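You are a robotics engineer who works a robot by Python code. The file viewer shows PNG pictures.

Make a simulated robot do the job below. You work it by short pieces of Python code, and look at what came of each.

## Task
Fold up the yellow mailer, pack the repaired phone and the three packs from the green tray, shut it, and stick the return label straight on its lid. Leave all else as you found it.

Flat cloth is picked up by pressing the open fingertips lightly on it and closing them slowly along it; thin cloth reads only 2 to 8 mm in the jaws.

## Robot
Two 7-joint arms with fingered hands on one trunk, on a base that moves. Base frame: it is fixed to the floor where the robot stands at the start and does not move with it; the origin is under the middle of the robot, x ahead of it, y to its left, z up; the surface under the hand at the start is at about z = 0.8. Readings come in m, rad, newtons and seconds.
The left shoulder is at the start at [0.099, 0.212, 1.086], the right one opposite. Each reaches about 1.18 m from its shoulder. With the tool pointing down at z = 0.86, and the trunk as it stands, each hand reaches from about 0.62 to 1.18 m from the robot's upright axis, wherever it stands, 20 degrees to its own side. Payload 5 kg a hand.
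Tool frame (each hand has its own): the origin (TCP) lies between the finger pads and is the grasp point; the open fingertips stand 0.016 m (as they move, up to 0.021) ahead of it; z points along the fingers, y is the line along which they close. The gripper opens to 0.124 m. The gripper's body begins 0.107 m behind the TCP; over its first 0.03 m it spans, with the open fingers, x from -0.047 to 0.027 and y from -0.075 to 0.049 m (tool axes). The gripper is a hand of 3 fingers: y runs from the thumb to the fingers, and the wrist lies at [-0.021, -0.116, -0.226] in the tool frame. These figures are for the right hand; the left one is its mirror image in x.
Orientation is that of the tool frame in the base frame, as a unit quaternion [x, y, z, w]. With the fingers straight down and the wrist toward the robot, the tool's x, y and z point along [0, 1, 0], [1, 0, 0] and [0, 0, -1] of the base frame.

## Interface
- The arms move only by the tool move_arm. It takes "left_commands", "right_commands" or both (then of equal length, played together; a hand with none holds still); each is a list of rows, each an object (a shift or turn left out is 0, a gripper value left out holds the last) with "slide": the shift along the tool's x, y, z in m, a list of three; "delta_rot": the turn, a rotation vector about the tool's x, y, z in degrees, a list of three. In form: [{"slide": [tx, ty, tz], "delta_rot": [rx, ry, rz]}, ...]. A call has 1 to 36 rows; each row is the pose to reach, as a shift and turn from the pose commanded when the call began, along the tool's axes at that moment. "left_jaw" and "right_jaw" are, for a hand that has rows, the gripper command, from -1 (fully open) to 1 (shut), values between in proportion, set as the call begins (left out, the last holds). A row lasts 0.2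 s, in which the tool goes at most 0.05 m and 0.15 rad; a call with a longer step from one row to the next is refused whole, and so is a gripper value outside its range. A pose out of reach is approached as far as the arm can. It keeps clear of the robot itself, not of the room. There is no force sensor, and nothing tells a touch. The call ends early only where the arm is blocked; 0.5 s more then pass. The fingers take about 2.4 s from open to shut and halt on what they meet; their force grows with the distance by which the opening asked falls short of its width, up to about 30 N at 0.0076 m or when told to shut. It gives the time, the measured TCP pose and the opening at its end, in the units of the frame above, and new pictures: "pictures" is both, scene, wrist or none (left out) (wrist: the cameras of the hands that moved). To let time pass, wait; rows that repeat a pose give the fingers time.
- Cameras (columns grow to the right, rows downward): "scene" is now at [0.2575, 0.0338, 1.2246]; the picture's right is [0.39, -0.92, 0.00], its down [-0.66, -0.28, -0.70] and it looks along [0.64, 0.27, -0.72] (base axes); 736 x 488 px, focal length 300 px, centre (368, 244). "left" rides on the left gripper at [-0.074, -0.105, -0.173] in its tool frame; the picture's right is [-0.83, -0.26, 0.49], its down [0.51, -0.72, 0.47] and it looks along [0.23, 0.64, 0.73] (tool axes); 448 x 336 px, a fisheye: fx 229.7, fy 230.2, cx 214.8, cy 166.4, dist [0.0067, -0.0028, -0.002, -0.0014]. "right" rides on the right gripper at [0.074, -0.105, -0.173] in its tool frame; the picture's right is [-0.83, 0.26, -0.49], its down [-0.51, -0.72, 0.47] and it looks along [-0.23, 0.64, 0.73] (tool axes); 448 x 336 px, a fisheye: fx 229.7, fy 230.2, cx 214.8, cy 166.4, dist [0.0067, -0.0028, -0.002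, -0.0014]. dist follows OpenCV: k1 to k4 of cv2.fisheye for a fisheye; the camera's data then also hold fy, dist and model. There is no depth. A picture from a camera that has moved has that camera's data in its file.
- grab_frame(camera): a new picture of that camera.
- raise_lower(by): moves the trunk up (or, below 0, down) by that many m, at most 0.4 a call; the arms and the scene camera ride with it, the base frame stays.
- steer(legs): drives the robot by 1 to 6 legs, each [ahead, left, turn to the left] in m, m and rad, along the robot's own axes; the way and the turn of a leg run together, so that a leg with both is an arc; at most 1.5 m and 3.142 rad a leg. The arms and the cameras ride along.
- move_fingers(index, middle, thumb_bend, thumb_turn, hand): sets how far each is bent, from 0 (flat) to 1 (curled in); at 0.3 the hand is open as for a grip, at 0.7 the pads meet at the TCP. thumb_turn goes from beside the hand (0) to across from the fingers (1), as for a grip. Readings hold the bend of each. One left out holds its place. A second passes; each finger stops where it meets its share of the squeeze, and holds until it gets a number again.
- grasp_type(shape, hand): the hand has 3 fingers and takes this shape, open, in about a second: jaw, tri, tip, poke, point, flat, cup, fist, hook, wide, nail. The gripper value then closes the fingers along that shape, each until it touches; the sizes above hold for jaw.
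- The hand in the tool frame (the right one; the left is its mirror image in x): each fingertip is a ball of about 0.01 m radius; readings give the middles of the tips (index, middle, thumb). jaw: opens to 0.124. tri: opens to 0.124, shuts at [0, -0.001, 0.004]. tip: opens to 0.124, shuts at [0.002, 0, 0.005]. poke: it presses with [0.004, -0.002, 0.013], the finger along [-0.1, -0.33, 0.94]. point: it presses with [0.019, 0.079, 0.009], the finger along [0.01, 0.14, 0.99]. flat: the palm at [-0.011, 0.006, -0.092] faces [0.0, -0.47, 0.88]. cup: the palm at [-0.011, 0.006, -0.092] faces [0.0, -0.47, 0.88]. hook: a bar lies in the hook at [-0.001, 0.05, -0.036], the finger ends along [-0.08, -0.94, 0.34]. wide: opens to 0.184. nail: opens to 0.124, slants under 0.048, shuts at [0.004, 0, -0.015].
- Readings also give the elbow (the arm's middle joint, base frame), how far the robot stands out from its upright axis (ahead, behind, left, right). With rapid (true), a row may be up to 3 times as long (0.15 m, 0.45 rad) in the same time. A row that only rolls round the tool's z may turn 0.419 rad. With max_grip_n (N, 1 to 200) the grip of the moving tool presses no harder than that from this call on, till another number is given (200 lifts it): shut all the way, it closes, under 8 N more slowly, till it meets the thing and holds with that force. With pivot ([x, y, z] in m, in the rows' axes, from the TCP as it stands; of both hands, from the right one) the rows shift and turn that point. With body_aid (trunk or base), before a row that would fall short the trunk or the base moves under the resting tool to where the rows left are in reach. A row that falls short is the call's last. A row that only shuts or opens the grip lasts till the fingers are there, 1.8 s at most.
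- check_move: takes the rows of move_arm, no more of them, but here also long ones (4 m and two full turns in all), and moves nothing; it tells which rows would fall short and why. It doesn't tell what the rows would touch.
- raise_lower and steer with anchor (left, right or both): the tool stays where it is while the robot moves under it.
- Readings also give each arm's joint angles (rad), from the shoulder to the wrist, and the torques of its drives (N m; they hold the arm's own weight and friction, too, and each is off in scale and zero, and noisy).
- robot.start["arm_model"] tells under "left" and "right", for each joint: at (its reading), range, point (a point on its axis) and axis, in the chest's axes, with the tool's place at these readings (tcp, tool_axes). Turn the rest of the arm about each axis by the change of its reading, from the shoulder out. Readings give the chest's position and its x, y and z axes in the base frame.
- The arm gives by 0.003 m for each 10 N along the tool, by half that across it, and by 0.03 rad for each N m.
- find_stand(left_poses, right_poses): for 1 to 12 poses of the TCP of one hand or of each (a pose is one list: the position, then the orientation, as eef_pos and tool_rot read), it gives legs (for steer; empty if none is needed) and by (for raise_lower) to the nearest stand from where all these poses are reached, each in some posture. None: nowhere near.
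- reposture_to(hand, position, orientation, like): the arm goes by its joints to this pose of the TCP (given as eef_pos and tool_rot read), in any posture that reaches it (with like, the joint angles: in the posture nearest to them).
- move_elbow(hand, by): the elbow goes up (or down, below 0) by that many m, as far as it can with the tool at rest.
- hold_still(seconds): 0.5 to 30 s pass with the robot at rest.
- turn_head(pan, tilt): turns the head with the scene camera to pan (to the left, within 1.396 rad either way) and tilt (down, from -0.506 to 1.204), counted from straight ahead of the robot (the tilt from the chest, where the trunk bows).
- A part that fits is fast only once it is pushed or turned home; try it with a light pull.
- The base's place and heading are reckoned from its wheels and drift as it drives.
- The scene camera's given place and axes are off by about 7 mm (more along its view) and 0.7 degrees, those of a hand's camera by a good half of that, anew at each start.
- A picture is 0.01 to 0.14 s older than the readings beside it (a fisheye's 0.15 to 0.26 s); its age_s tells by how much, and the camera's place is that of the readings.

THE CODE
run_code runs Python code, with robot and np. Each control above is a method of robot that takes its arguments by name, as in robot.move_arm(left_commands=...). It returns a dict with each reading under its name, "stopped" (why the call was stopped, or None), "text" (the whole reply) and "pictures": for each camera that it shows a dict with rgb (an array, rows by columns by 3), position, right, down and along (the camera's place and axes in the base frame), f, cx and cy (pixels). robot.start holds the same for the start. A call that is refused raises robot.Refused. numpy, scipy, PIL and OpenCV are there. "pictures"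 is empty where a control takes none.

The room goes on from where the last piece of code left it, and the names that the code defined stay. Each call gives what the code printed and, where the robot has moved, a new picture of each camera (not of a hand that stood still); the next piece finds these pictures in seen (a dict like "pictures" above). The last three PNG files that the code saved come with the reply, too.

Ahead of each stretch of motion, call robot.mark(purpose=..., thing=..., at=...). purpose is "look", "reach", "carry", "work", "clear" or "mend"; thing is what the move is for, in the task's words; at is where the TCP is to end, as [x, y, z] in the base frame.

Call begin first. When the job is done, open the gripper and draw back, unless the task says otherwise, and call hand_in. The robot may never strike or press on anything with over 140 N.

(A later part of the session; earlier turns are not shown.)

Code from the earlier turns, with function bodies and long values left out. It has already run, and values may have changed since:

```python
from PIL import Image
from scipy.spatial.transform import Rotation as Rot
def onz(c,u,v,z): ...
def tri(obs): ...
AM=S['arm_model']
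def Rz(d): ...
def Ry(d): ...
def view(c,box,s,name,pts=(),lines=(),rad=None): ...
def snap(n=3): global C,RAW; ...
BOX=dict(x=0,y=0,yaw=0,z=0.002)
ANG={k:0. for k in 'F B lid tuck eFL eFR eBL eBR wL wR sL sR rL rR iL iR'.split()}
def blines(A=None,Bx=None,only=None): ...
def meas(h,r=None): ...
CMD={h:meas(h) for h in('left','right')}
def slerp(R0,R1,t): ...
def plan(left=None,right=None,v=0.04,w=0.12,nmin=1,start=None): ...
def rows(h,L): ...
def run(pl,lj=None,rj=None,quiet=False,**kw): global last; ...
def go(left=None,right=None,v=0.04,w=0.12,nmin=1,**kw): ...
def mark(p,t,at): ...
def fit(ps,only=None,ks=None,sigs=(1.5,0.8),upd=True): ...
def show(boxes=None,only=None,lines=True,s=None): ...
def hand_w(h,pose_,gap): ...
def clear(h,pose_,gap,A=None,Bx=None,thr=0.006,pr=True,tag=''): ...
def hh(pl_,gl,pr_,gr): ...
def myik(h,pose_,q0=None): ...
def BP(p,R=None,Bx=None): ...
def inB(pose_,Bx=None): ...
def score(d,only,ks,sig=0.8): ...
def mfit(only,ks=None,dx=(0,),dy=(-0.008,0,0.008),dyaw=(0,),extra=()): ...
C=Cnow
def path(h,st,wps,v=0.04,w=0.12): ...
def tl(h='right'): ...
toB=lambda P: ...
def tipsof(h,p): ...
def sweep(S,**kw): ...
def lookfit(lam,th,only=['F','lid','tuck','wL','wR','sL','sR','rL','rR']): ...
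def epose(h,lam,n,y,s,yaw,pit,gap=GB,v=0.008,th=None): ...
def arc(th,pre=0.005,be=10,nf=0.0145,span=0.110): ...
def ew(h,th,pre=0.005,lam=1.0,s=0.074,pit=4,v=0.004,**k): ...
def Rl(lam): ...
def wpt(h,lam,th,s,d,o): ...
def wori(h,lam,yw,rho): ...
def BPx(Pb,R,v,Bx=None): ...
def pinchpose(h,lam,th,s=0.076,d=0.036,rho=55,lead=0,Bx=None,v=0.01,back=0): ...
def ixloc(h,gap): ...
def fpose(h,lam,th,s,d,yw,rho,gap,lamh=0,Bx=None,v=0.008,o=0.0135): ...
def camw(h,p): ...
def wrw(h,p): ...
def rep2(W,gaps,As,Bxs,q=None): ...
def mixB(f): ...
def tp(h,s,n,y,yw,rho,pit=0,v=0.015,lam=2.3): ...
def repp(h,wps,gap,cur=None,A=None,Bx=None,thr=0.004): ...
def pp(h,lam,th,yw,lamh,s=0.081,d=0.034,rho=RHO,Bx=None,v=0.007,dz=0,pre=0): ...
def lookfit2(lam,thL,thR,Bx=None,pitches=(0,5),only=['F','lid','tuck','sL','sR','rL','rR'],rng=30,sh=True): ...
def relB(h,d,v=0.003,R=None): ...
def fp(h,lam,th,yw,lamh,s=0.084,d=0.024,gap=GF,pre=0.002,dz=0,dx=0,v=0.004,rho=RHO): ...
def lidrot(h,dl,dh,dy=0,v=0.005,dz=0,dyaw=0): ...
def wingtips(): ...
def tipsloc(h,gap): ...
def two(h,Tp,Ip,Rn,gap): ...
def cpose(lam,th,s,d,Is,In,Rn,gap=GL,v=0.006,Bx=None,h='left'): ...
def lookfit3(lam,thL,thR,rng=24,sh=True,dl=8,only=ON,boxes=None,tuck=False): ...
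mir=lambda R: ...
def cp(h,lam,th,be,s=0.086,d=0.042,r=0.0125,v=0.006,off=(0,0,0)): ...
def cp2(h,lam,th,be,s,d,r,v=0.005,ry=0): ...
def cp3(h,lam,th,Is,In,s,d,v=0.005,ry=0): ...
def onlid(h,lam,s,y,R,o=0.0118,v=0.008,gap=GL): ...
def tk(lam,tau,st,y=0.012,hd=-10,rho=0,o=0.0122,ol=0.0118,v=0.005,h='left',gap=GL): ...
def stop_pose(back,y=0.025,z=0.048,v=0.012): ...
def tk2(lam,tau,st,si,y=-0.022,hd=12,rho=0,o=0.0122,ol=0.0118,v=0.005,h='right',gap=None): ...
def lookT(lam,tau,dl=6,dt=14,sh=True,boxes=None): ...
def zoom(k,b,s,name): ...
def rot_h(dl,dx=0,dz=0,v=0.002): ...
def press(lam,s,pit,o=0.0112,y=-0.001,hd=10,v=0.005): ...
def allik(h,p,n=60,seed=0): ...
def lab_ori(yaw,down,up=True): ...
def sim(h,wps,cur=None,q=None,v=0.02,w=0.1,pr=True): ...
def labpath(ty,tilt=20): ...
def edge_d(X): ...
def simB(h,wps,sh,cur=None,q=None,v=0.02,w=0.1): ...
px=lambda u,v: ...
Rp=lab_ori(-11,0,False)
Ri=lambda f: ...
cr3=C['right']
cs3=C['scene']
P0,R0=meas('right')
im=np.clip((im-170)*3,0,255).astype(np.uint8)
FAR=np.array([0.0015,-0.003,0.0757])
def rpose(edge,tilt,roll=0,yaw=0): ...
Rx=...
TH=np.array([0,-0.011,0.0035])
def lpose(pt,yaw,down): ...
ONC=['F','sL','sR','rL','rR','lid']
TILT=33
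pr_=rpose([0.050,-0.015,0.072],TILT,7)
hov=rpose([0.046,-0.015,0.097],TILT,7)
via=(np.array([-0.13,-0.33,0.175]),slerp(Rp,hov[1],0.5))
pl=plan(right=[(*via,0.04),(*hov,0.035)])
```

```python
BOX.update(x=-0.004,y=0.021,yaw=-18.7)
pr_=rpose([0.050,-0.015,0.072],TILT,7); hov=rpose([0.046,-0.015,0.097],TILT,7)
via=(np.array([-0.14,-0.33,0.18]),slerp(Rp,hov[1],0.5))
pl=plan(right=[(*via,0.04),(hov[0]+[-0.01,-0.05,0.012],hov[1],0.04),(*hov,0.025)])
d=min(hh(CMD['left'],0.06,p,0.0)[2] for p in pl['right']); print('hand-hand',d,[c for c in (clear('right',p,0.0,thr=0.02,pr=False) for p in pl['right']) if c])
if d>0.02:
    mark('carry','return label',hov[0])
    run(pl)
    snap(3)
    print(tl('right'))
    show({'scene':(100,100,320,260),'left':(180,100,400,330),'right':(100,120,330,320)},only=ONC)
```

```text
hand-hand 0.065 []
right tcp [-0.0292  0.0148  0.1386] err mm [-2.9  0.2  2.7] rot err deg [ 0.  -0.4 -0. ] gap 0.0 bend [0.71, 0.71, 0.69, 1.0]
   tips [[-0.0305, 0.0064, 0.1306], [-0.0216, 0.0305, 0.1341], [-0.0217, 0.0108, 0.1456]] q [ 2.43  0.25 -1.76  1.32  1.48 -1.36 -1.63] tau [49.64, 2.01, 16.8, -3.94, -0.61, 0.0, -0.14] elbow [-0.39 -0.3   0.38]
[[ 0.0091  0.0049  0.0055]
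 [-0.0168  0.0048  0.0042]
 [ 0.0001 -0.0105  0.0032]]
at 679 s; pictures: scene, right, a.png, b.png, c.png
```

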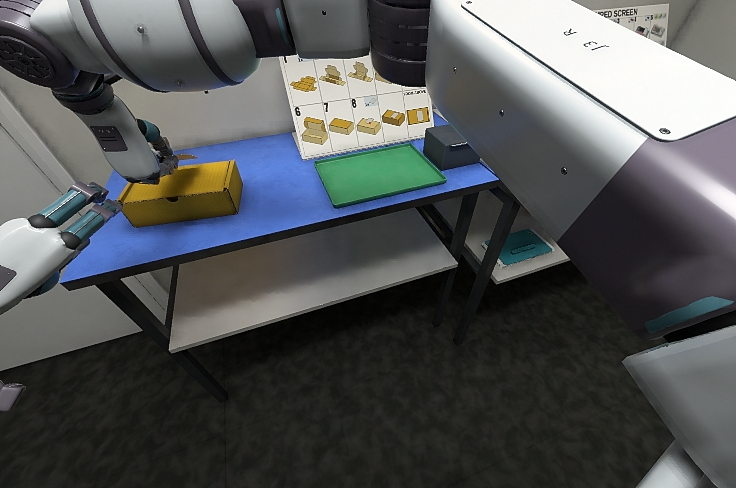

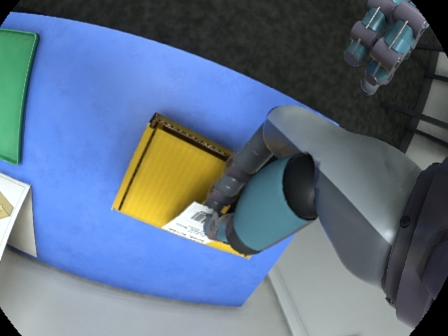

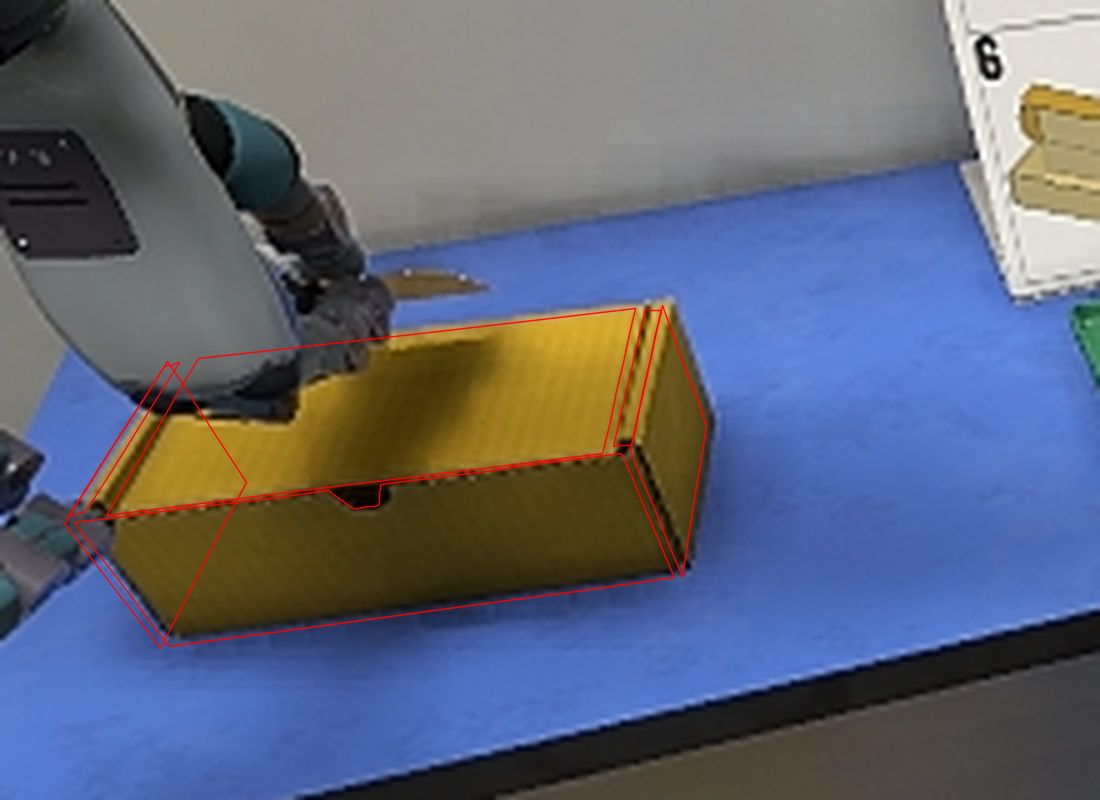

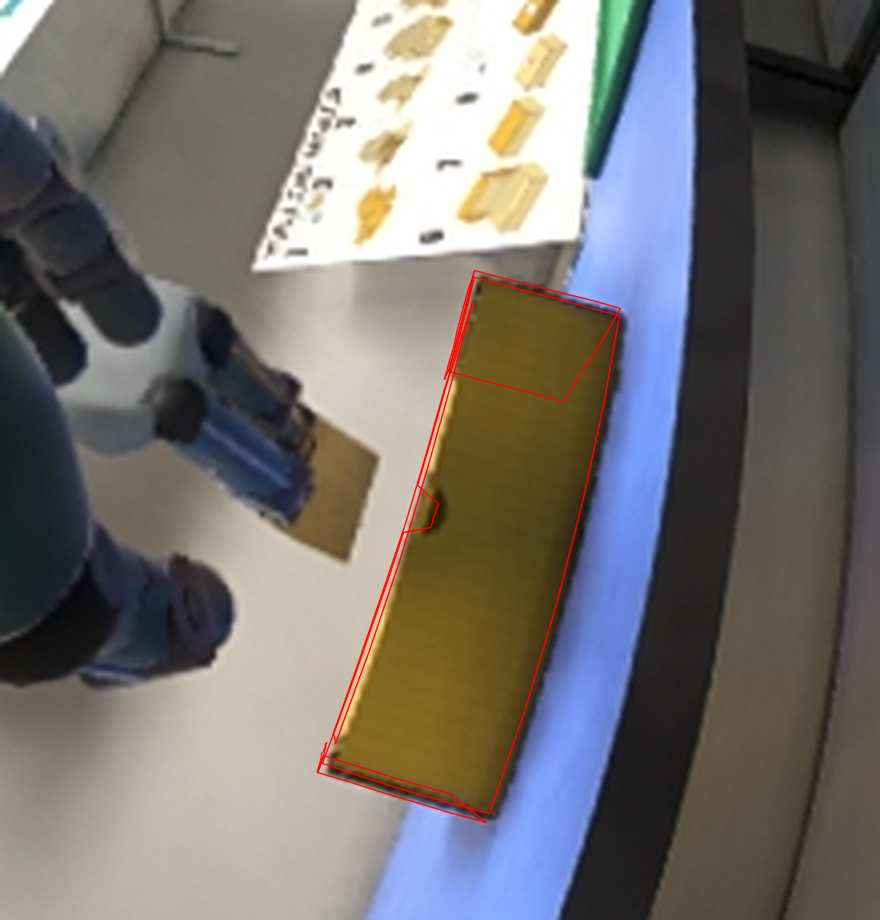

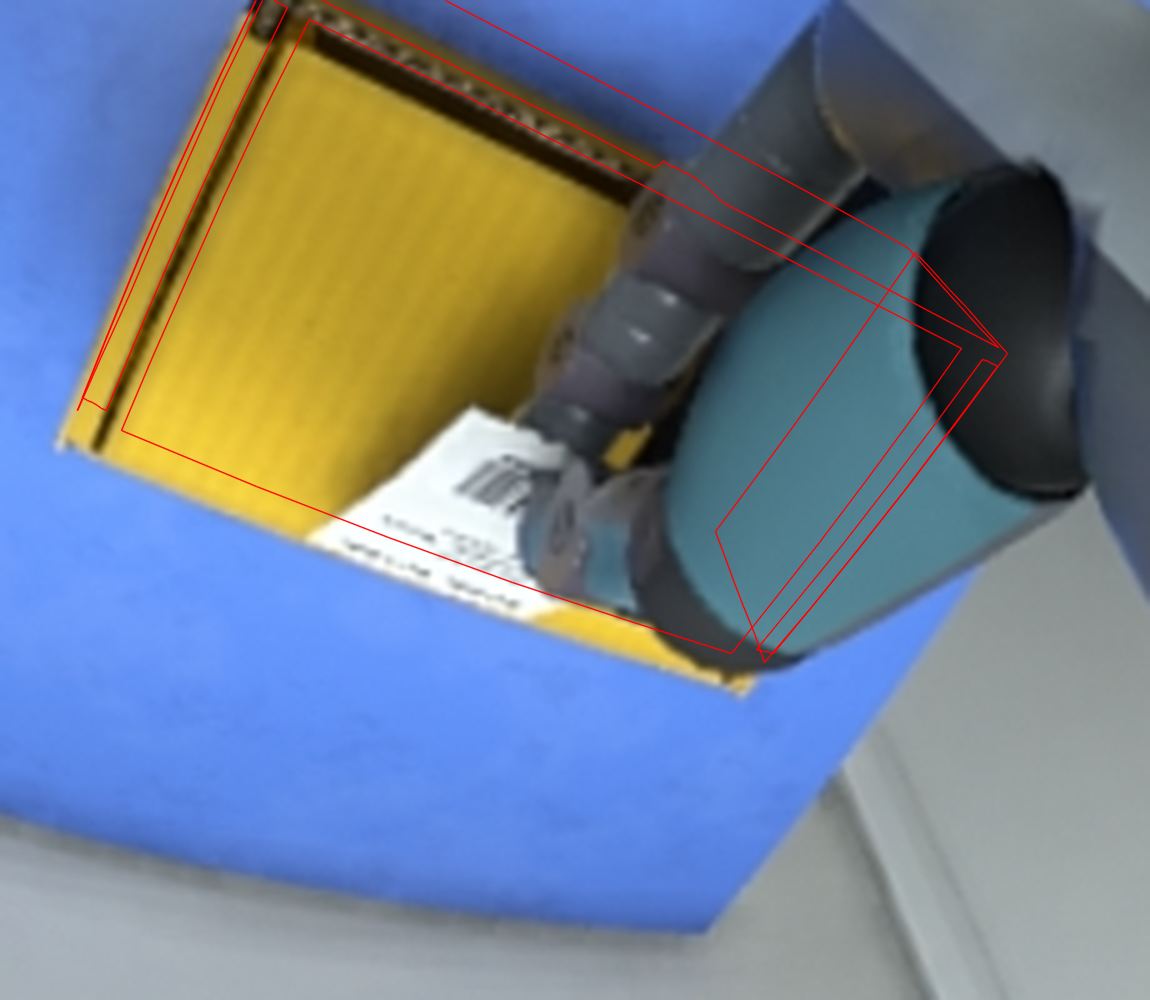

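```python
for ks in (['right'],['left'],['scene'],['right','left'],['right','left','scene']):
    BOX.update(x=0.002,y=0.018,yaw=-18.7)
    print(ks,mfit(ONC,ks,dx=(-0.004,0.002),dy=(-0.003,0.003))[:2])
zoom('right',(140,180,240,260),12,'a.png')
zoom('left',(235,190,305,260),14,'b.png')
zoom('scene',(140,135,220,185),14,'c.png')
```

```text
['right'] [(237.8, {'x': 0.0071, 'y': 0.0159, 'yaw': -19.267}), (237.5, {'x': 0.0071, 'y': 0.0158, 'yaw': -19.2145})]
['left'] [(237.6, {'x': -0.0082, 'y': 0.0242, 'yaw': -18.1247}), (236.6, {'x': -0.0069, 'y': 0.0234, 'yaw': -18.5007})]
['scene'] [(348.3, {'x': -0.0033, 'y': 0.0168, 'yaw': -18.6677}), (346.5, {'x': -0.0035, 'y': 0.0167, 'yaw': -18.4061})]
['right', 'left'] [(439.4, {'x': 0.0069, 'y': 0.016, 'yaw': -19.3619}), (439.2, {'x': 0.007, 'y': 0.0161, 'yaw': -19.3412})]
['right', 'left', 'scene'] [(688.1, {'x': 0.0005, 'y': 0.0171, 'yaw': -18.5858}), (685.1, {'x': 0.0002, 'y': 0.0168, 'yaw': -18.4054})]
at 679 s; pictures: a.png, b.png, c.png
```

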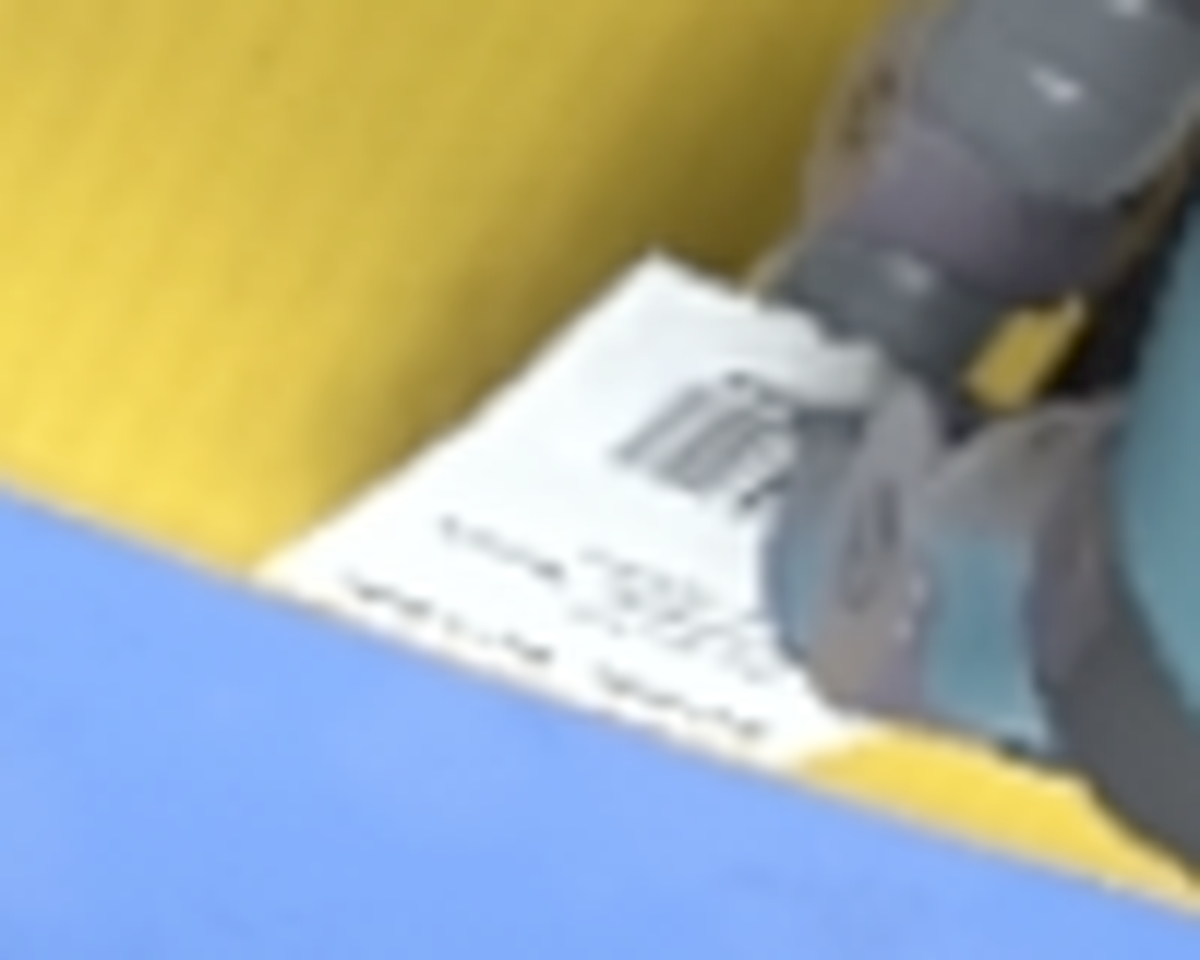

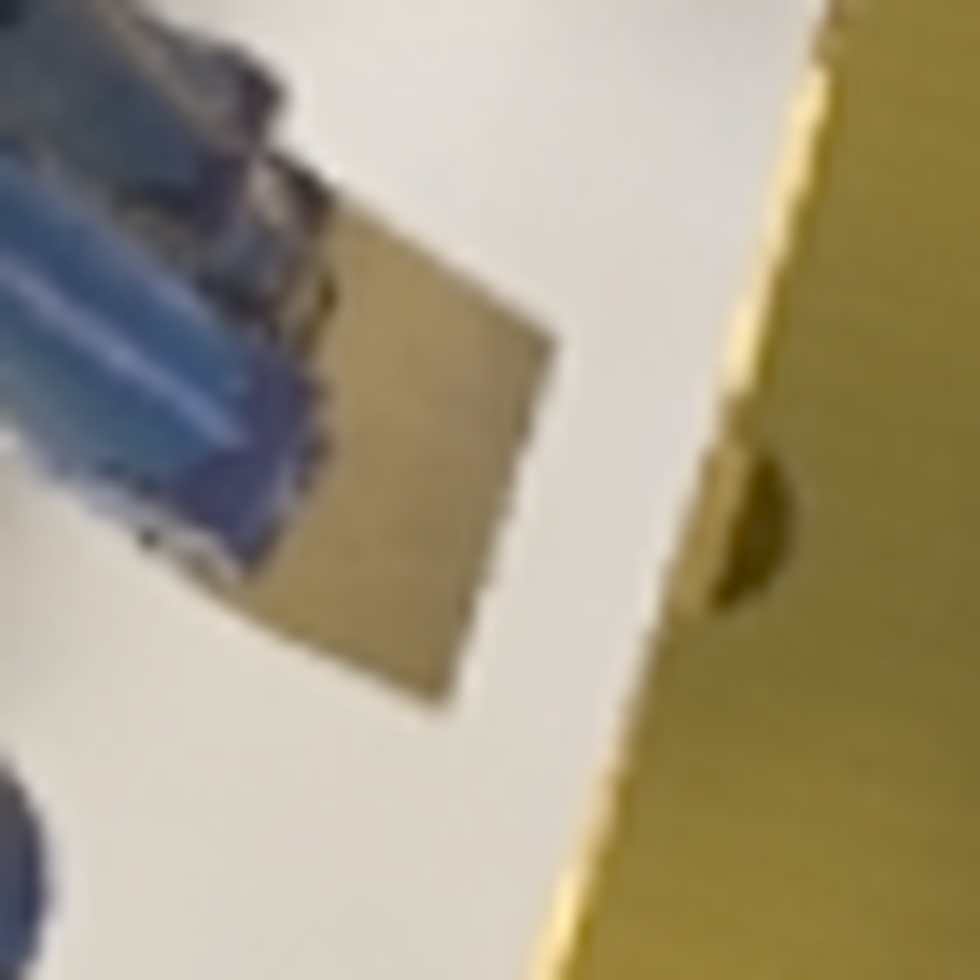

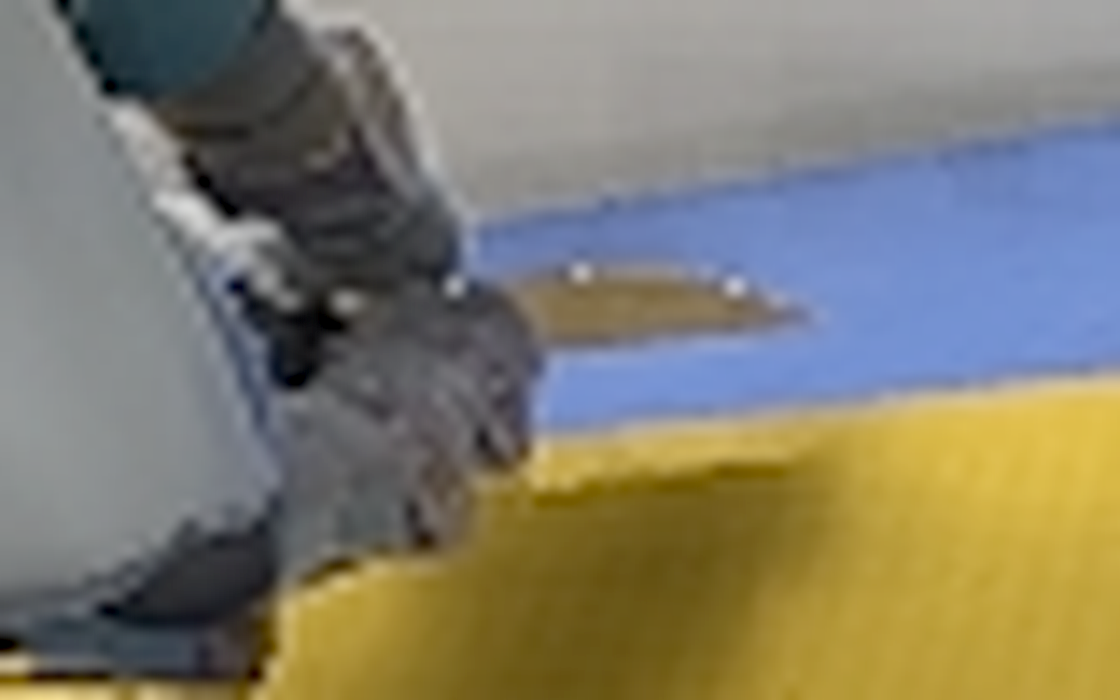

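```python
def camB(k,b):
    c=dict(C[k]); Q=Rz(b['yaw']); O=np.array([b['x'],b['y'],b['z']-0.003])
    c['position']=(np.asarray(c['position'])-O)@Q
    for a in ('right','down','along'): c[a]=np.asarray(c[a])@Q
    return c
FB={}
for k,b0 in {'right':(0.007,0.016,-19.2),'left':(-0.006,0.023,-18.5),'scene':(-0.003,0.017,-18.6)}.items():
    BOX.update(x=b0[0],y=b0[1],yaw=b0[2],z=0.003)
    FB[k]=fit(['x','y','z','yaw'],ONC,[k]); print(k,FB[k],score({},ONC,[k],0.8))
CB={k:camB(k,FB[k]) for k in FB}
obs={'BR':{'right':(140+247/12,180+577/12),'left':(235+557/14,190+340/14),'scene':(140+825/14,135+320/14)},
     'BL':{'right':(140+775/12,180+772/12),'left':(235+445/14,190+713/14)}}
for n,o in obs.items():
    P,e=tri([(CB[k],*uv) for k,uv in o.items()]); print(n,P.round(4),e)
    P,e=tri([(CB[k],*o[k]) for k in ('right','left')]); print(n,' r+l',P.round(4),e)
    P,e=tri([(C[k],*o[k]) for k in ('right','left')]); P0,R0=meas('right'); print('   raw tool',((P-P0)@R0).round(4),e)
print({k:CB[k]['position'].round(3) for k in CB})
ims=[]
for k,bx,s in (('right',(100,100,280,280),5),('left',(235,150,355,330),5)):
    BOX.update(FB[k]); ims.append(view(C[k],bx,s,None,lines=blines(only=ONC)))
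Image.fromarray(np.hstack(ims)).save('a.png')
BOX.update(FB['right'])
```

```text
right {'x': 0.0069, 'y': 0.0161, 'z': 0.0038, 'yaw': -19.2977} 237.39852180055195
left {'x': -0.004, 'y': 0.0225, 'z': -0.0003, 'yaw': -17.9713} 405.4246630817388
scene {'x': -0.0018, 'y': 0.0171, 'z': 0.0018, 'yaw': -18.3955} 346.93480127883527
BR [ 0.0398 -0.0449  0.097 ] [array([ 0.2, -0.3]), array([-0.6,  0.4]), array([0.7, 0.2])]
BR  r+l [ 0.0404 -0.0455  0.0964] [array([-0.4, -0.4]), array([-0.2,  0.3])]
   raw tool [ 0.0323 -0.0075  0.088 ] [array([-0.7, -0.7]), array([-0.4,  0.4])]
BL [0.0401 0.0137 0.0961] [array([-1.4, -1.4]), array([-1. ,  0.8])]
BL  r+l [0.0401 0.0137 0.0961] [array([-1.4, -1.4]), array([-1. ,  0.8])]
   raw tool [-0.0277  0.0001  0.0887] [array([-1.6, -1.4]), array([-1.1,  0.9])]
{'right': array([-0.128, -0.103,  0.315]), 'left': array([-0.422,  0.086,  0.074]), 'scene': array([-0.641, -0.292,  0.433])}
at 679 s; pictures: a.png
```

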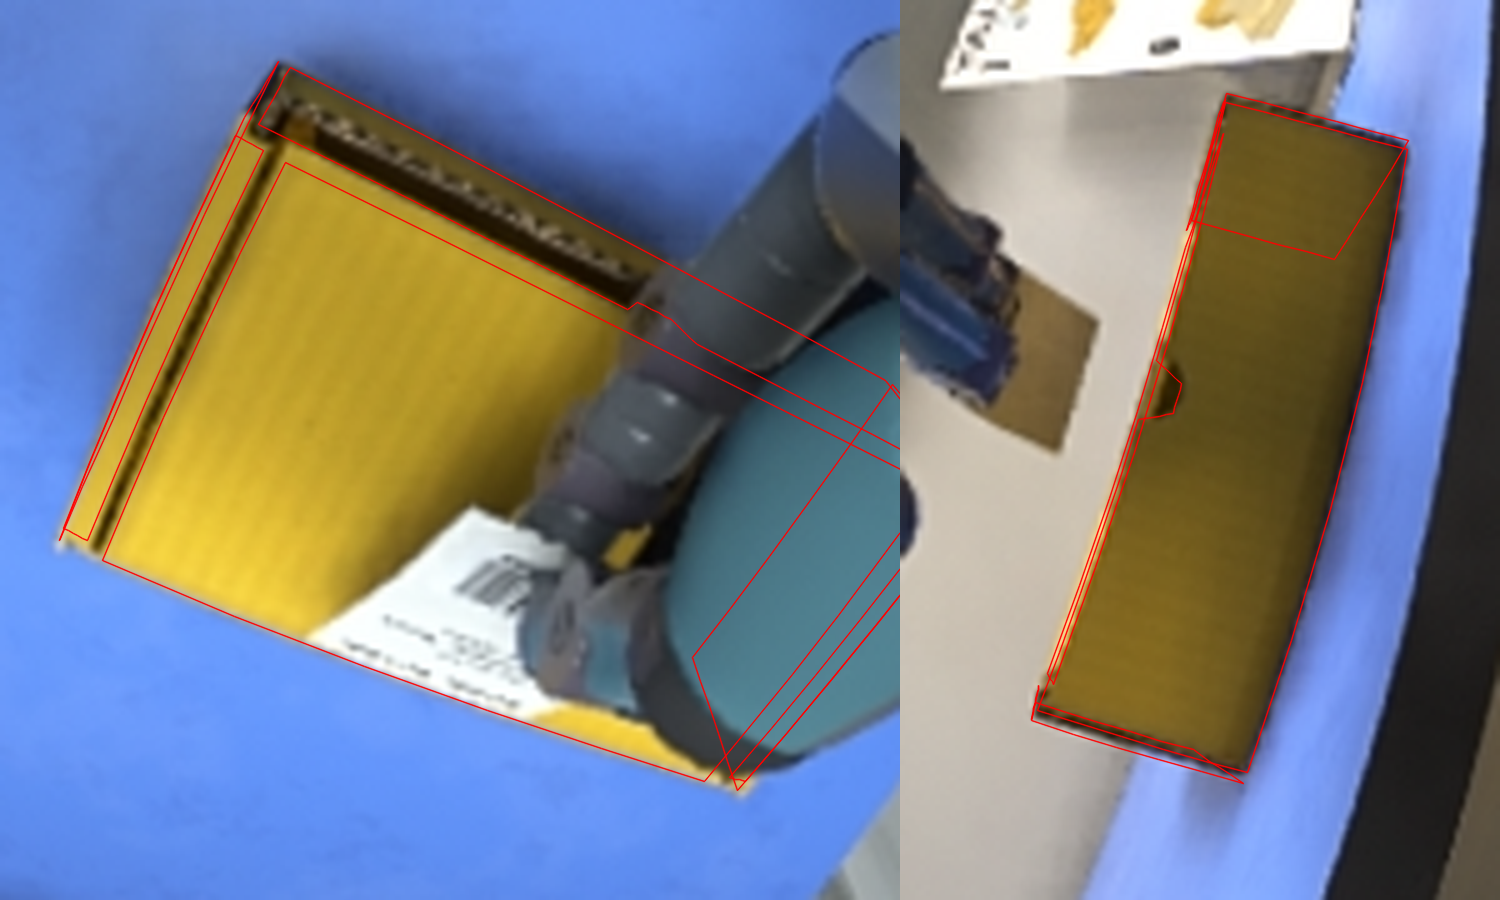

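```python
BOX.update(FB['right']); BOX['z']=0.003
dB=np.array([0.011,-0.001,-0.0245])
fin=relB('right',dB)[:2]
Pm,Rm=meas('right'); finm=(Pm+Rz(BOX['yaw'])@dB,Rm)
print(inB(finm)[0]); clear('right',finm,0.0,thr=0.03)
TL=tipsloc('left',0.0); print(TL)
labpts=np.array([BP([0.051-t*0.078,y,0.072+t*0.047])[0] for t in np.linspace(0.35,1,6) for y in (-0.045,-0.015,0.017)])
def lpose2(pt,yaw,down,roll):
    R=Rz(yaw)@Ry(down)@Rx(roll)@lab_ori(0,0,True); T=TL@R.T; i=T[:,2].argmin()
    return BP(np.array(pt)+[0,0,0.01]-T[i],R),i,(T-T[i]).round(3)
res=[]
lo,hi=np.array(AM['left']['range']).T
for yaw in (-45,-55,-62):
  for down in (45,60,75):
    for roll in (-40,-20,0,20,40):
        p,i,T=lpose2([0.041,-0.013,0.072],yaw,down,roll)
        d=hh(p,0.0,finm,0.0); a,ra,na=hand_w('left',p,0.0)
        dl=(np.linalg.norm(a[:,None]-labpts,axis=-1)-ra[:,None]).min()
        q=None
        for x in path('left',CMD['left'],[(p[0]+[-0.1,0.08,0.12],slerp(CMD['left'][1],p[1],0.6)),p],v=0.04,w=0.2): q,e,el=myik('left',x,q)
        mg=np.min(np.minimum(q-lo,hi-q)); ang=np.degrees(Rot.from_matrix(p[1]@CMD['left'][1].T).magnitude())
        cl=[c for c in clear('left',p,0.0,thr=0.006,pr=False)]
        print(yaw,down,roll,'tip',i,d,'lab %.3f'%dl,'e',e,'mg %.2f'%mg,'q4 %.2f'%q[3],'turn %.0f'%ang,cl)
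```

```text
[-0.0226 -0.0141  0.1141]
 right ['md2-F(out) 13', 'ix3-lid(out) 11', 'ix2-tuck(in) 15']
[[-0.0085  0.01    0.005 ]
 [ 0.016   0.01    0.005 ]
 [ 0.     -0.011   0.0035]]
-45 45 -40 tip 2 ('th1', 'md3', -0.014) lab -0.014 e 0.0001 mg 0.74 q4 1.33 turn 78 ['md3-B(in) 5', 'th3-lid(out) -3']
-45 45 -20 tip 2 ('th1', 'md3', -0.003) lab -0.006 e 0.0 mg 0.76 q4 1.21 turn 63 ['th3-lid(out) -3']
-45 45 0 tip 2 ('th1', 'md3', 0.009) lab -0.007 e 0.0 mg 0.81 q4 1.06 turn 51 ['th3-lid(out) -3']
-45 45 20 tip 2 ('palm', 'th2', 0.006) lab -0.008 e 0.0001 mg 0.73 q4 0.87 turn 45 ['th3-lid(out) -3']
-45 45 40 tip 2 ('palm', 'th2', -0.01) lab -0.006 e 0.0 mg 0.62 q4 0.65 turn 48 ['th3-lid(out) -3']
-45 60 -40 tip 2 ('cam', 'wrist', -0.042) lab -0.005 e 0.0001 mg 0.21 q4 1.29 turn 77 ['md3-B(in) 3', 'th3-lid(out) -3']
-45 60 -20 tip 2 ('cam', 'palm', -0.02) lab -0.014 e 0.0002 mg 0.52 q4 1.18 turn 65 ['th3-lid(out) -3']
-45 60 0 tip 2 ('th1', 'md3', 0.008) lab -0.006 e 0.0 mg 0.74 q4 1.02 turn 56 ['th3-lid(out) -3']
-45 60 20 tip 2 ('palm', 'th1', 0.013) lab -0.003 e 0.0001 mg 0.71 q4 0.82 turn 53 ['th3-lid(out) -3']
-45 60 40 tip 2 ('palm', 'th2', 0.005) lab 0.000 e 0.0002 mg 0.49 q4 0.53 turn 56 ['th3-lid(out) -3']
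-45 75 -40 tip 2 ('wrist', 'wrist', -0.011) lab -0.003 e 0.0001 mg 0.36 q4 1.20 turn 79 ['md3-B(in) 2', 'th3-lid(out) -3']
-45 75 -20 tip 2 ('cam', 'wrist', -0.041) lab -0.001 e 0.0 mg 0.05 q4 1.09 turn 69 ['md3-B(out) 4', 'th3-lid(out) -3']
-45 75 0 tip 2 ('cam', 'wrist', -0.011) lab 0.002 e 0.0001 mg 0.59 q4 0.92 turn 63 ['md3-B(out) 6', 'th3-lid(out) -3']
-45 75 20 tip 2 ('palm', 'th1', 0.024) lab 0.004 e 0.0001 mg 0.62 q4 0.66 turn 62 ['th3-lid(out) -3']
-45 75 40 tip 2 ('palm', 'th1', 0.02) lab 0.002 e 0.0048 mg 0.12 q4 0.16 turn 67 ['th3-lid(out) -3']
-55 45 -40 tip 2 ('th1', 'md3', -0.004) lab -0.009 e 0.0002 mg 0.67 q4 1.19 turn 77 ['md3-B(out) 5', 'th3-lid(out) -3']
-55 45 -20 tip 2 ('th1', 'md3', 0.008) lab -0.007 e 0.0 mg 0.75 q4 1.04 turn 64 ['th3-lid(out) -3']
-55 45 0 tip 2 ('th1', 'md3', 0.02) lab -0.008 e 0.0001 mg 0.72 q4 0.84 turn 55 ['th3-lid(out) -3']
-55 45 20 tip 2 ('palm', 'th2', 0.011) lab -0.007 e 0.0001 mg 0.52 q4 0.56 turn 52 ['th3-lid(out) -3']
-55 45 40 tip 2 ('palm', 'th2', -0.005) lab -0.001 e 0.0083 mg 0.12 q4 0.16 turn 56 ['th3-lid(out) -3']
-55 60 -40 tip 2 ('cam', 'palm', -0.033) lab -0.010 e 0.0 mg 0.31 q4 1.18 turn 75 ['md3-B(out) 3', 'th3-lid(out) -3']
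-55 60 -20 tip 2 ('cam', 'palm', 0.003) lab -0.007 e 0.0 mg 0.48 q4 1.03 turn 64 ['th3-lid(out) -3']
-55 60 0 tip 2 ('th1', 'md3', 0.018) lab -0.005 e 0.0001 mg 0.72 q4 0.82 turn 58 ['th3-lid(out) -3']
-55 60 20 tip 2 ('palm', 'th1', 0.018) lab -0.002 e 0.0001 mg 0.48 q4 0.51 turn 57 ['th3-lid(out) -3']
-55 60 40 tip 2 ('palm', 'th2', 0.005) lab -0.000 e 0.0134 mg 0.12 q4 0.16 turn 63 ['th3-lid(out) -3']
-55 75 -40 tip 2 ('cam', 'wrist', -0.026) lab -0.001 e 0.0001 mg 0.03 q4 1.11 turn 76 ['md3-B(out) 2', 'th3-lid(out) -3']
-55 75 -20 tip 2 ('cam', 'wrist', -0.023) lab 0.001 e 0.0 mg 0.35 q4 0.97 turn 68 ['md3-B(out) 4', 'th3-lid(out) -3']
-55 75 0 tip 2 ('cam', 'palm', 0.017) lab 0.004 e 0.0002 mg 0.66 q4 0.74 turn 64 ['md3-B(out) 6', 'th3-lid(out) -3']
-55 75 20 tip 2 ('palm', 'th1', 0.027) lab 0.006 e 0.0002 mg 0.26 q4 0.30 turn 66 ['th3-lid(out) -3']
-55 75 40 tip 2 ('palm', 'th1', 0.02) lab -0.002 e 0.0258 mg 0.03 q4 0.06 turn 73 ['th3-lid(out) -3']
-62 45 -40 tip 2 ('th1', 'md3', 0.003) lab -0.008 e 0.0 mg 0.60 q4 1.07 turn 77 ['md3-B(out) 5', 'th3-lid(out) -3']
-62 45 -20 tip 2 ('th1', 'md3', 0.015) lab -0.007 e 0.0001 mg 0.76 q4 0.89 turn 66 ['th3-lid(out) -3']
-62 45 0 tip 2 ('th1', 'md3', 0.027) lab -0.009 e 0.0001 mg 0.58 q4 0.62 turn 58 ['th3-lid(out) -3']
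-62 45 20 tip 2 ('palm', 'th2', 0.014) lab -0.004 e 0.0075 mg 0.12 q4 0.16 turn 57 ['th3-lid(out) -3']
-62 45 40 tip 2 ('ix1', 'th3', -0.003) lab 0.002 e 0.0303 mg 0.03 q4 0.06 turn 62 ['th3-lid(out) -3']
-62 60 -40 tip 2 ('cam', 'palm', -0.015) lab -0.009 e 0.0 mg 0.47 q4 1.08 turn 74 ['md3-B(out) 3', 'th3-lid(out) -3']
-62 60 -20 tip 2 ('th1', 'md3', 0.013) lab -0.005 e 0.0001 mg 0.68 q4 0.90 turn 65 ['th3-lid(out) -3']
-62 60 0 tip 2 ('th1', 'md3', 0.025) lab -0.003 e 0.0001 mg 0.59 q4 0.63 turn 60 ['th3-lid(out) -3']
-62 60 20 tip 2 ('palm', 'th2', 0.021) lab 0.000 e 0.0076 mg 0.12 q4 0.16 turn 62 ['th3-lid(out) -3']
-62 60 40 tip 2 ('palm', 'th2', 0.004) lab 0.000 e 0.0323 mg 0.03 q4 0.06 turn 68 ['th3-lid(out) -3']
-62 75 -40 tip 2 ('cam', 'wrist', -0.028) lab -0.000 e 0.0001 mg 0.03 q4 1.04 turn 75 ['md3-B(out) 2', 'th3-lid(out) -3']
-62 75 -20 tip 2 ('cam', 'wrist', -0.006) lab 0.003 e 0.0001 mg 0.54 q4 0.86 turn 68 ['md3-B(out) 4', 'th3-lid(out) -3']
-62 75 0 tip 2 ('th1', 'th3', 0.026) lab 0.005 e 0.0001 mg 0.53 q4 0.57 turn 66 ['md3-B(out) 6', 'th3-lid(out) -3']
-62 75 20 tip 2 ('palm', 'th1', 0.028) lab 0.004 e 0.013 mg 0.12 q4 0.16 turn 69 ['th3-lid(out) -3']
-62 75 40 tip 2 ('palm', 'th1', 0.018) lab -0.003 e 0.0394 mg 0.03 q4 0.06 turn 77 ['th3-lid(out) -3']
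at 679 s; pictures: none, as the robot has not moved
```

```python
mark('carry','return label',fin[0])
go(right=[relB('right',[0.011,-0.001,-0.012],0.008),relB('right',dB,0.005)])
snap(3)
for k in FB:
    BOX.update(FB[k]); FB[k]=fit(['x','y','z','yaw'],ONC,[k]); print(k,FB[k],score({},ONC,[k],0.8))
CB={k:camB(k,FB[k]) for k in FB}
BOX.update(FB['right'])
zoom('right',(140,180,240,260),12,'a.png')
zoom('left',(245,190,315,260),14,'b.png')
zoom('scene',(140,140,220,190),14,'c.png')
```

```text
right tcp [-0.0186  0.01    0.1138] err mm [-2.4 -0.   2.4] rot err deg [ 0.  -0.4 -0. ] gap 0.0 bend [0.71, 0.71, 0.69, 1.0]
   tips [[-0.02, 0.0016, 0.1058], [-0.0111, 0.0257, 0.1093], [-0.0112, 0.006, 0.1208]] q [ 2.4   0.25 -1.77  1.3   1.45 -1.34 -1.64] tau [50.43, 2.47, 17.63, -3.83, -0.51, 0.15, -0.18] elbow [-0.39 -0.31  0.37]
right {'x': 0.0093, 'y': 0.0207, 'z': 0.0012, 'yaw': -19.4786} 217.45971660594438
left {'x': -0.0047, 'y': 0.022, 'z': -0.0004, 'yaw': -18.8867} 384.48739695072254
scene {'x': -0.0016, 'y': 0.017, 'z': 0.0018, 'yaw': -18.4954} 334.7529432773366
at 681 s; pictures: scene, right, a.png, b.png, c.png
```

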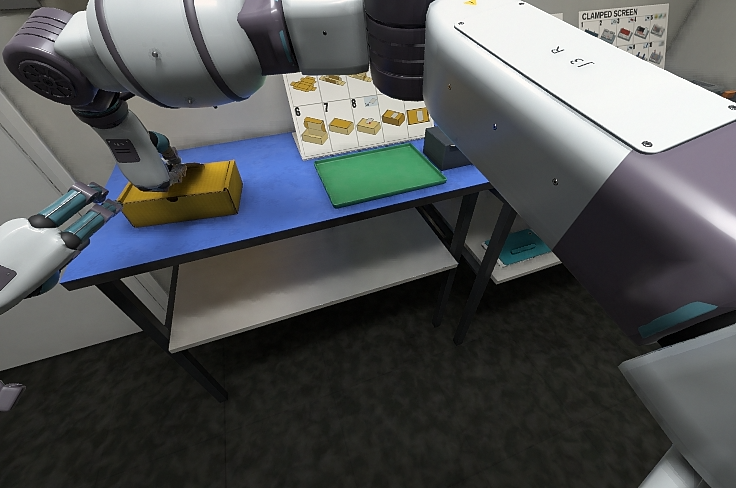

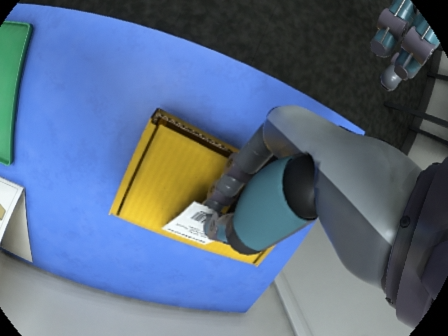

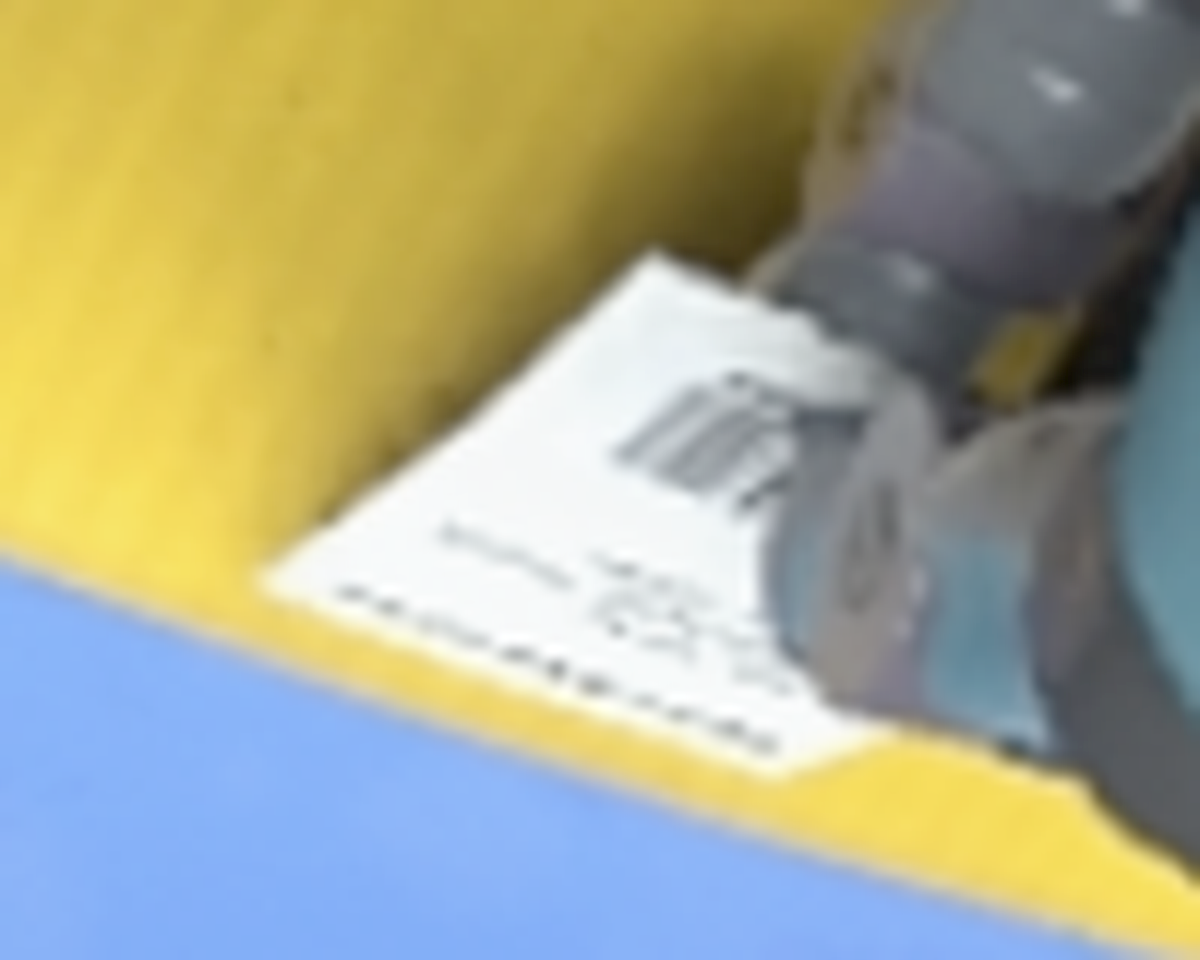

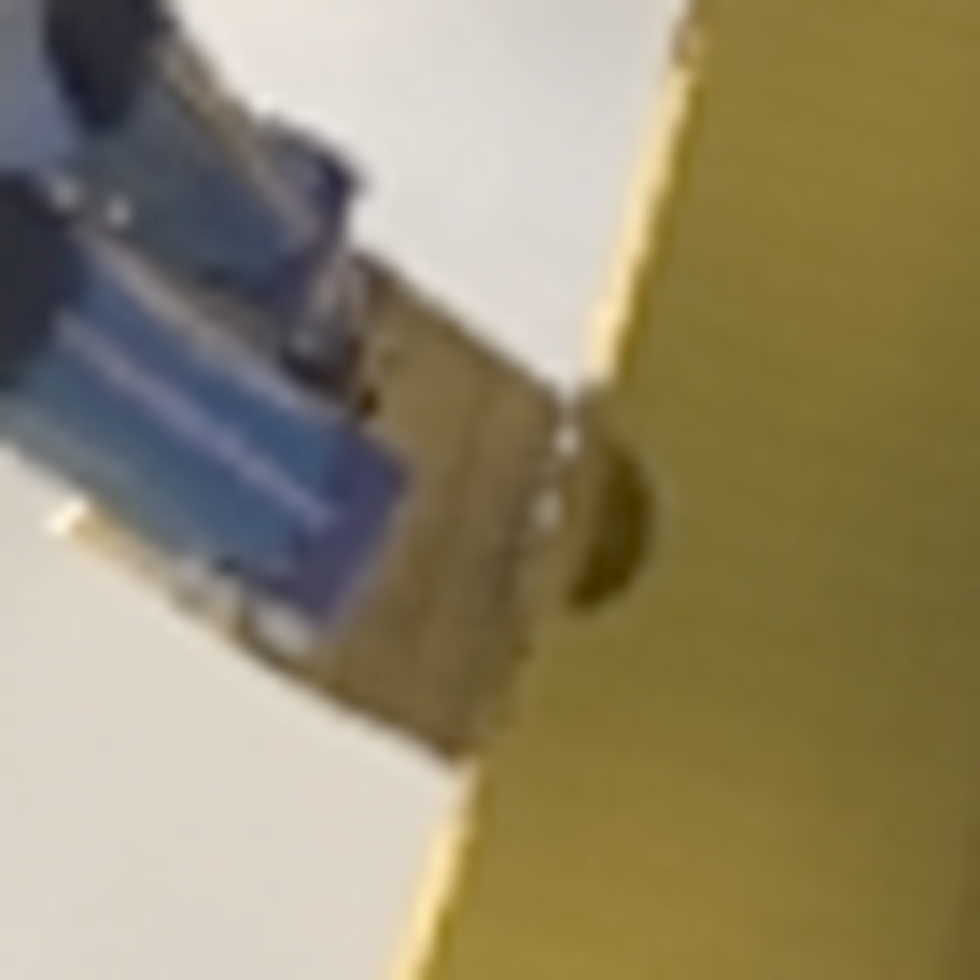

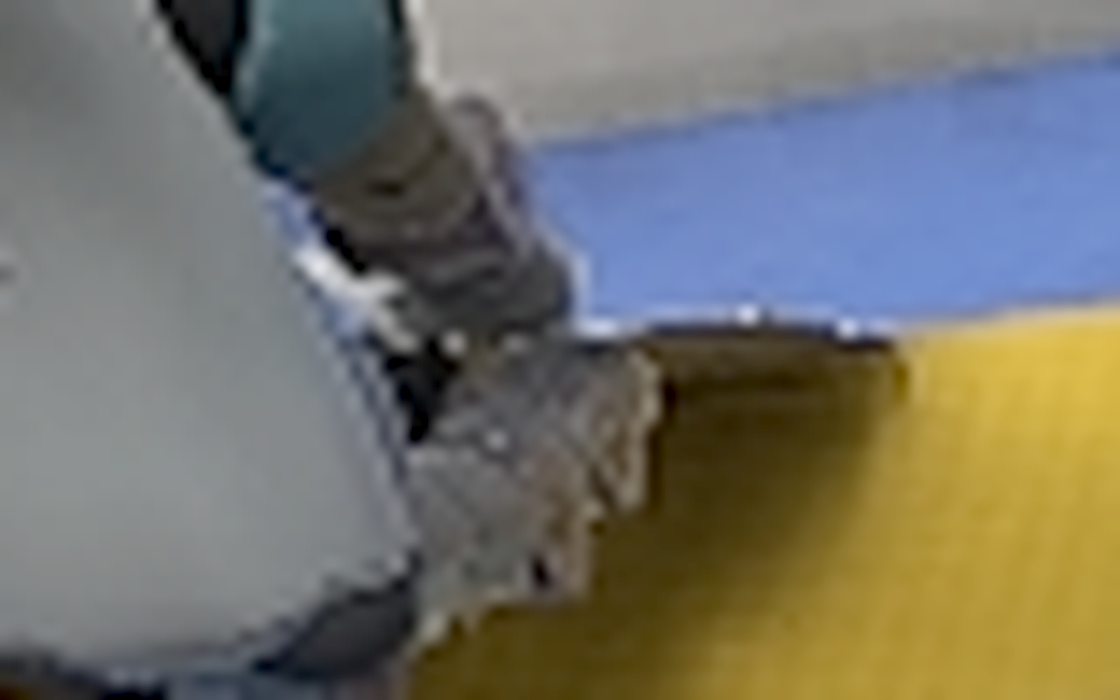

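```python
BOX.update(x=0.007,y=0.0165,z=0.003,yaw=-19.2)
print(mfit(ONC,['right'],dx=(-0.002,0.002),dy=(-0.003,0.003)))
FB['right']=dict(BOX); cR=camB('right',BOX)
for n,uv in {'BR':(140+255/12,180+583/12),'BL':(140+778/12,180+777/12)}.items(): print(n,onz(cR,*uv,0.073).round(4))
for uv in [(140,180+550/12),(140+600/12,180+782/12),(140+1100/12,180+945/12)]: print('back edge',onz(cR,*uv,0.0725).round(4))
BL_={'x':0.001,'y':0.019,'yaw':-18.9}   # compromise for the left arm
def lp(pt,yaw=-48,down=76,roll=14,Bx=None):
    R=Rz(yaw)@Ry(down)@Rx(roll)@lab_ori(0,0,True); T=TL@R.T
    return BP(np.array(pt)+[0,0,0.01]-T[2],R,Bx or BL_)
lh=lp([0.043,-0.011,0.100])
w1=(np.array([-0.15,0.17,0.175]),slerp(CMD['left'][1],lh[1],0.35),0.035)
w2=(lh[0]+Rz(-19)@[0.0,0.07,0.035],slerp(CMD['left'][1],lh[1],0.9),0.035)
pl=plan(left=[w1,w2,(*lh,0.02)])
rp=meas('right')
for p in pl['left']: print(p[0].round(3),hh(p,0.03,rp,0.0),clear('left',p,0.03,thr=0.015,pr=False))
sim('left',[w1,w2,lh])
print(robot.check_move(left_commands=rows('left',pl['left']))['text'][:200])
```

```text
[(236.4, {'x': 0.0056, 'y': 0.0127, 'yaw': -19.4571}), (235.4, {'x': 0.0057, 'y': 0.0126, 'yaw': -19.4609}), (216.0, {'x': 0.0083, 'y': 0.0211, 'yaw': -18.9117})]
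BR [ 0.0516 -0.0436  0.073 ]
BL [0.052  0.0169 0.073 ]
back edge [ 0.0603 -0.0681  0.0725]
back edge [0.061  0.0003 0.0725]
back edge [0.0613 0.065  0.0725]
[-0.185  0.144  0.151] ('md3', 'wrist', 0.066) []
[-0.171  0.154  0.161] ('md3', 'wrist', 0.059) []
[-0.156  0.165  0.171] ('md2', 'wrist', 0.054) []
[-0.133  0.161  0.173] ('md2', 'wrist', 0.037) []
[-0.105  0.145  0.17 ] ('ix3', 'palm', 0.017) []
[-0.076  0.129  0.167] ('ix2', 'palm', 0.0) []
[-0.048  0.113  0.163] ('ix1', 'palm', 0.005) []
[-0.019  0.097  0.16 ] ('palm', 'wrist', 0.017) []
[0.01  0.081 0.157] ('ix2', 'th1', 0.023) []
[0.038 0.065 0.154] ('ix2', 'th1', 0.041) []
[0.061 0.049 0.15 ] ('ix3', 'th3', 0.056) []
[0.056 0.033 0.141] ('ix3', 'th3', 0.046) []
[0.05  0.017 0.133] ('ix3', 'th3', 0.04) []
[0.045 0.001 0.124] ('th3', 'th3', 0.033) []
[ 0.039 -0.015  0.116] ('th3', 'th3', 0.023) []
[-0.15   0.17   0.175] [ 1.57  1.05 -0.8   1.91 -1.3   0.52  2.05] e 0.0002 mg 0.43 |q6|min 0.13 el [-0.64  0.6   0.15] wr [-0.3   0.36  0.27] po 0.487 fa 0.313
[0.062 0.051 0.151] [ 2.09  0.31 -1.04  0.72 -1.25  1.24  1.96] e 0.0002 mg 0.66 |q6|min 0.58 el [-0.4   0.32  0.25] wr [0.02 0.22 0.33] po 0.307 fa 0.295
[ 0.039 -0.015  0.116] [ 2.07  0.24 -1.08  0.71 -1.27  1.25  2.05] e 0.0002 mg 0.64 |q6|min 1.25 el [-0.39  0.29  0.24] wr [0.02 0.15 0.31] po 0.237 fa 0.281
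every row is in reach
left fingertips at the last pose, as now bent (base frame): [[0.706, 0.494, 0.92], [0.727, 0.507, 0.921], [0.672, 0.566, 0.903]]
at 681 s; pictures: scene
```

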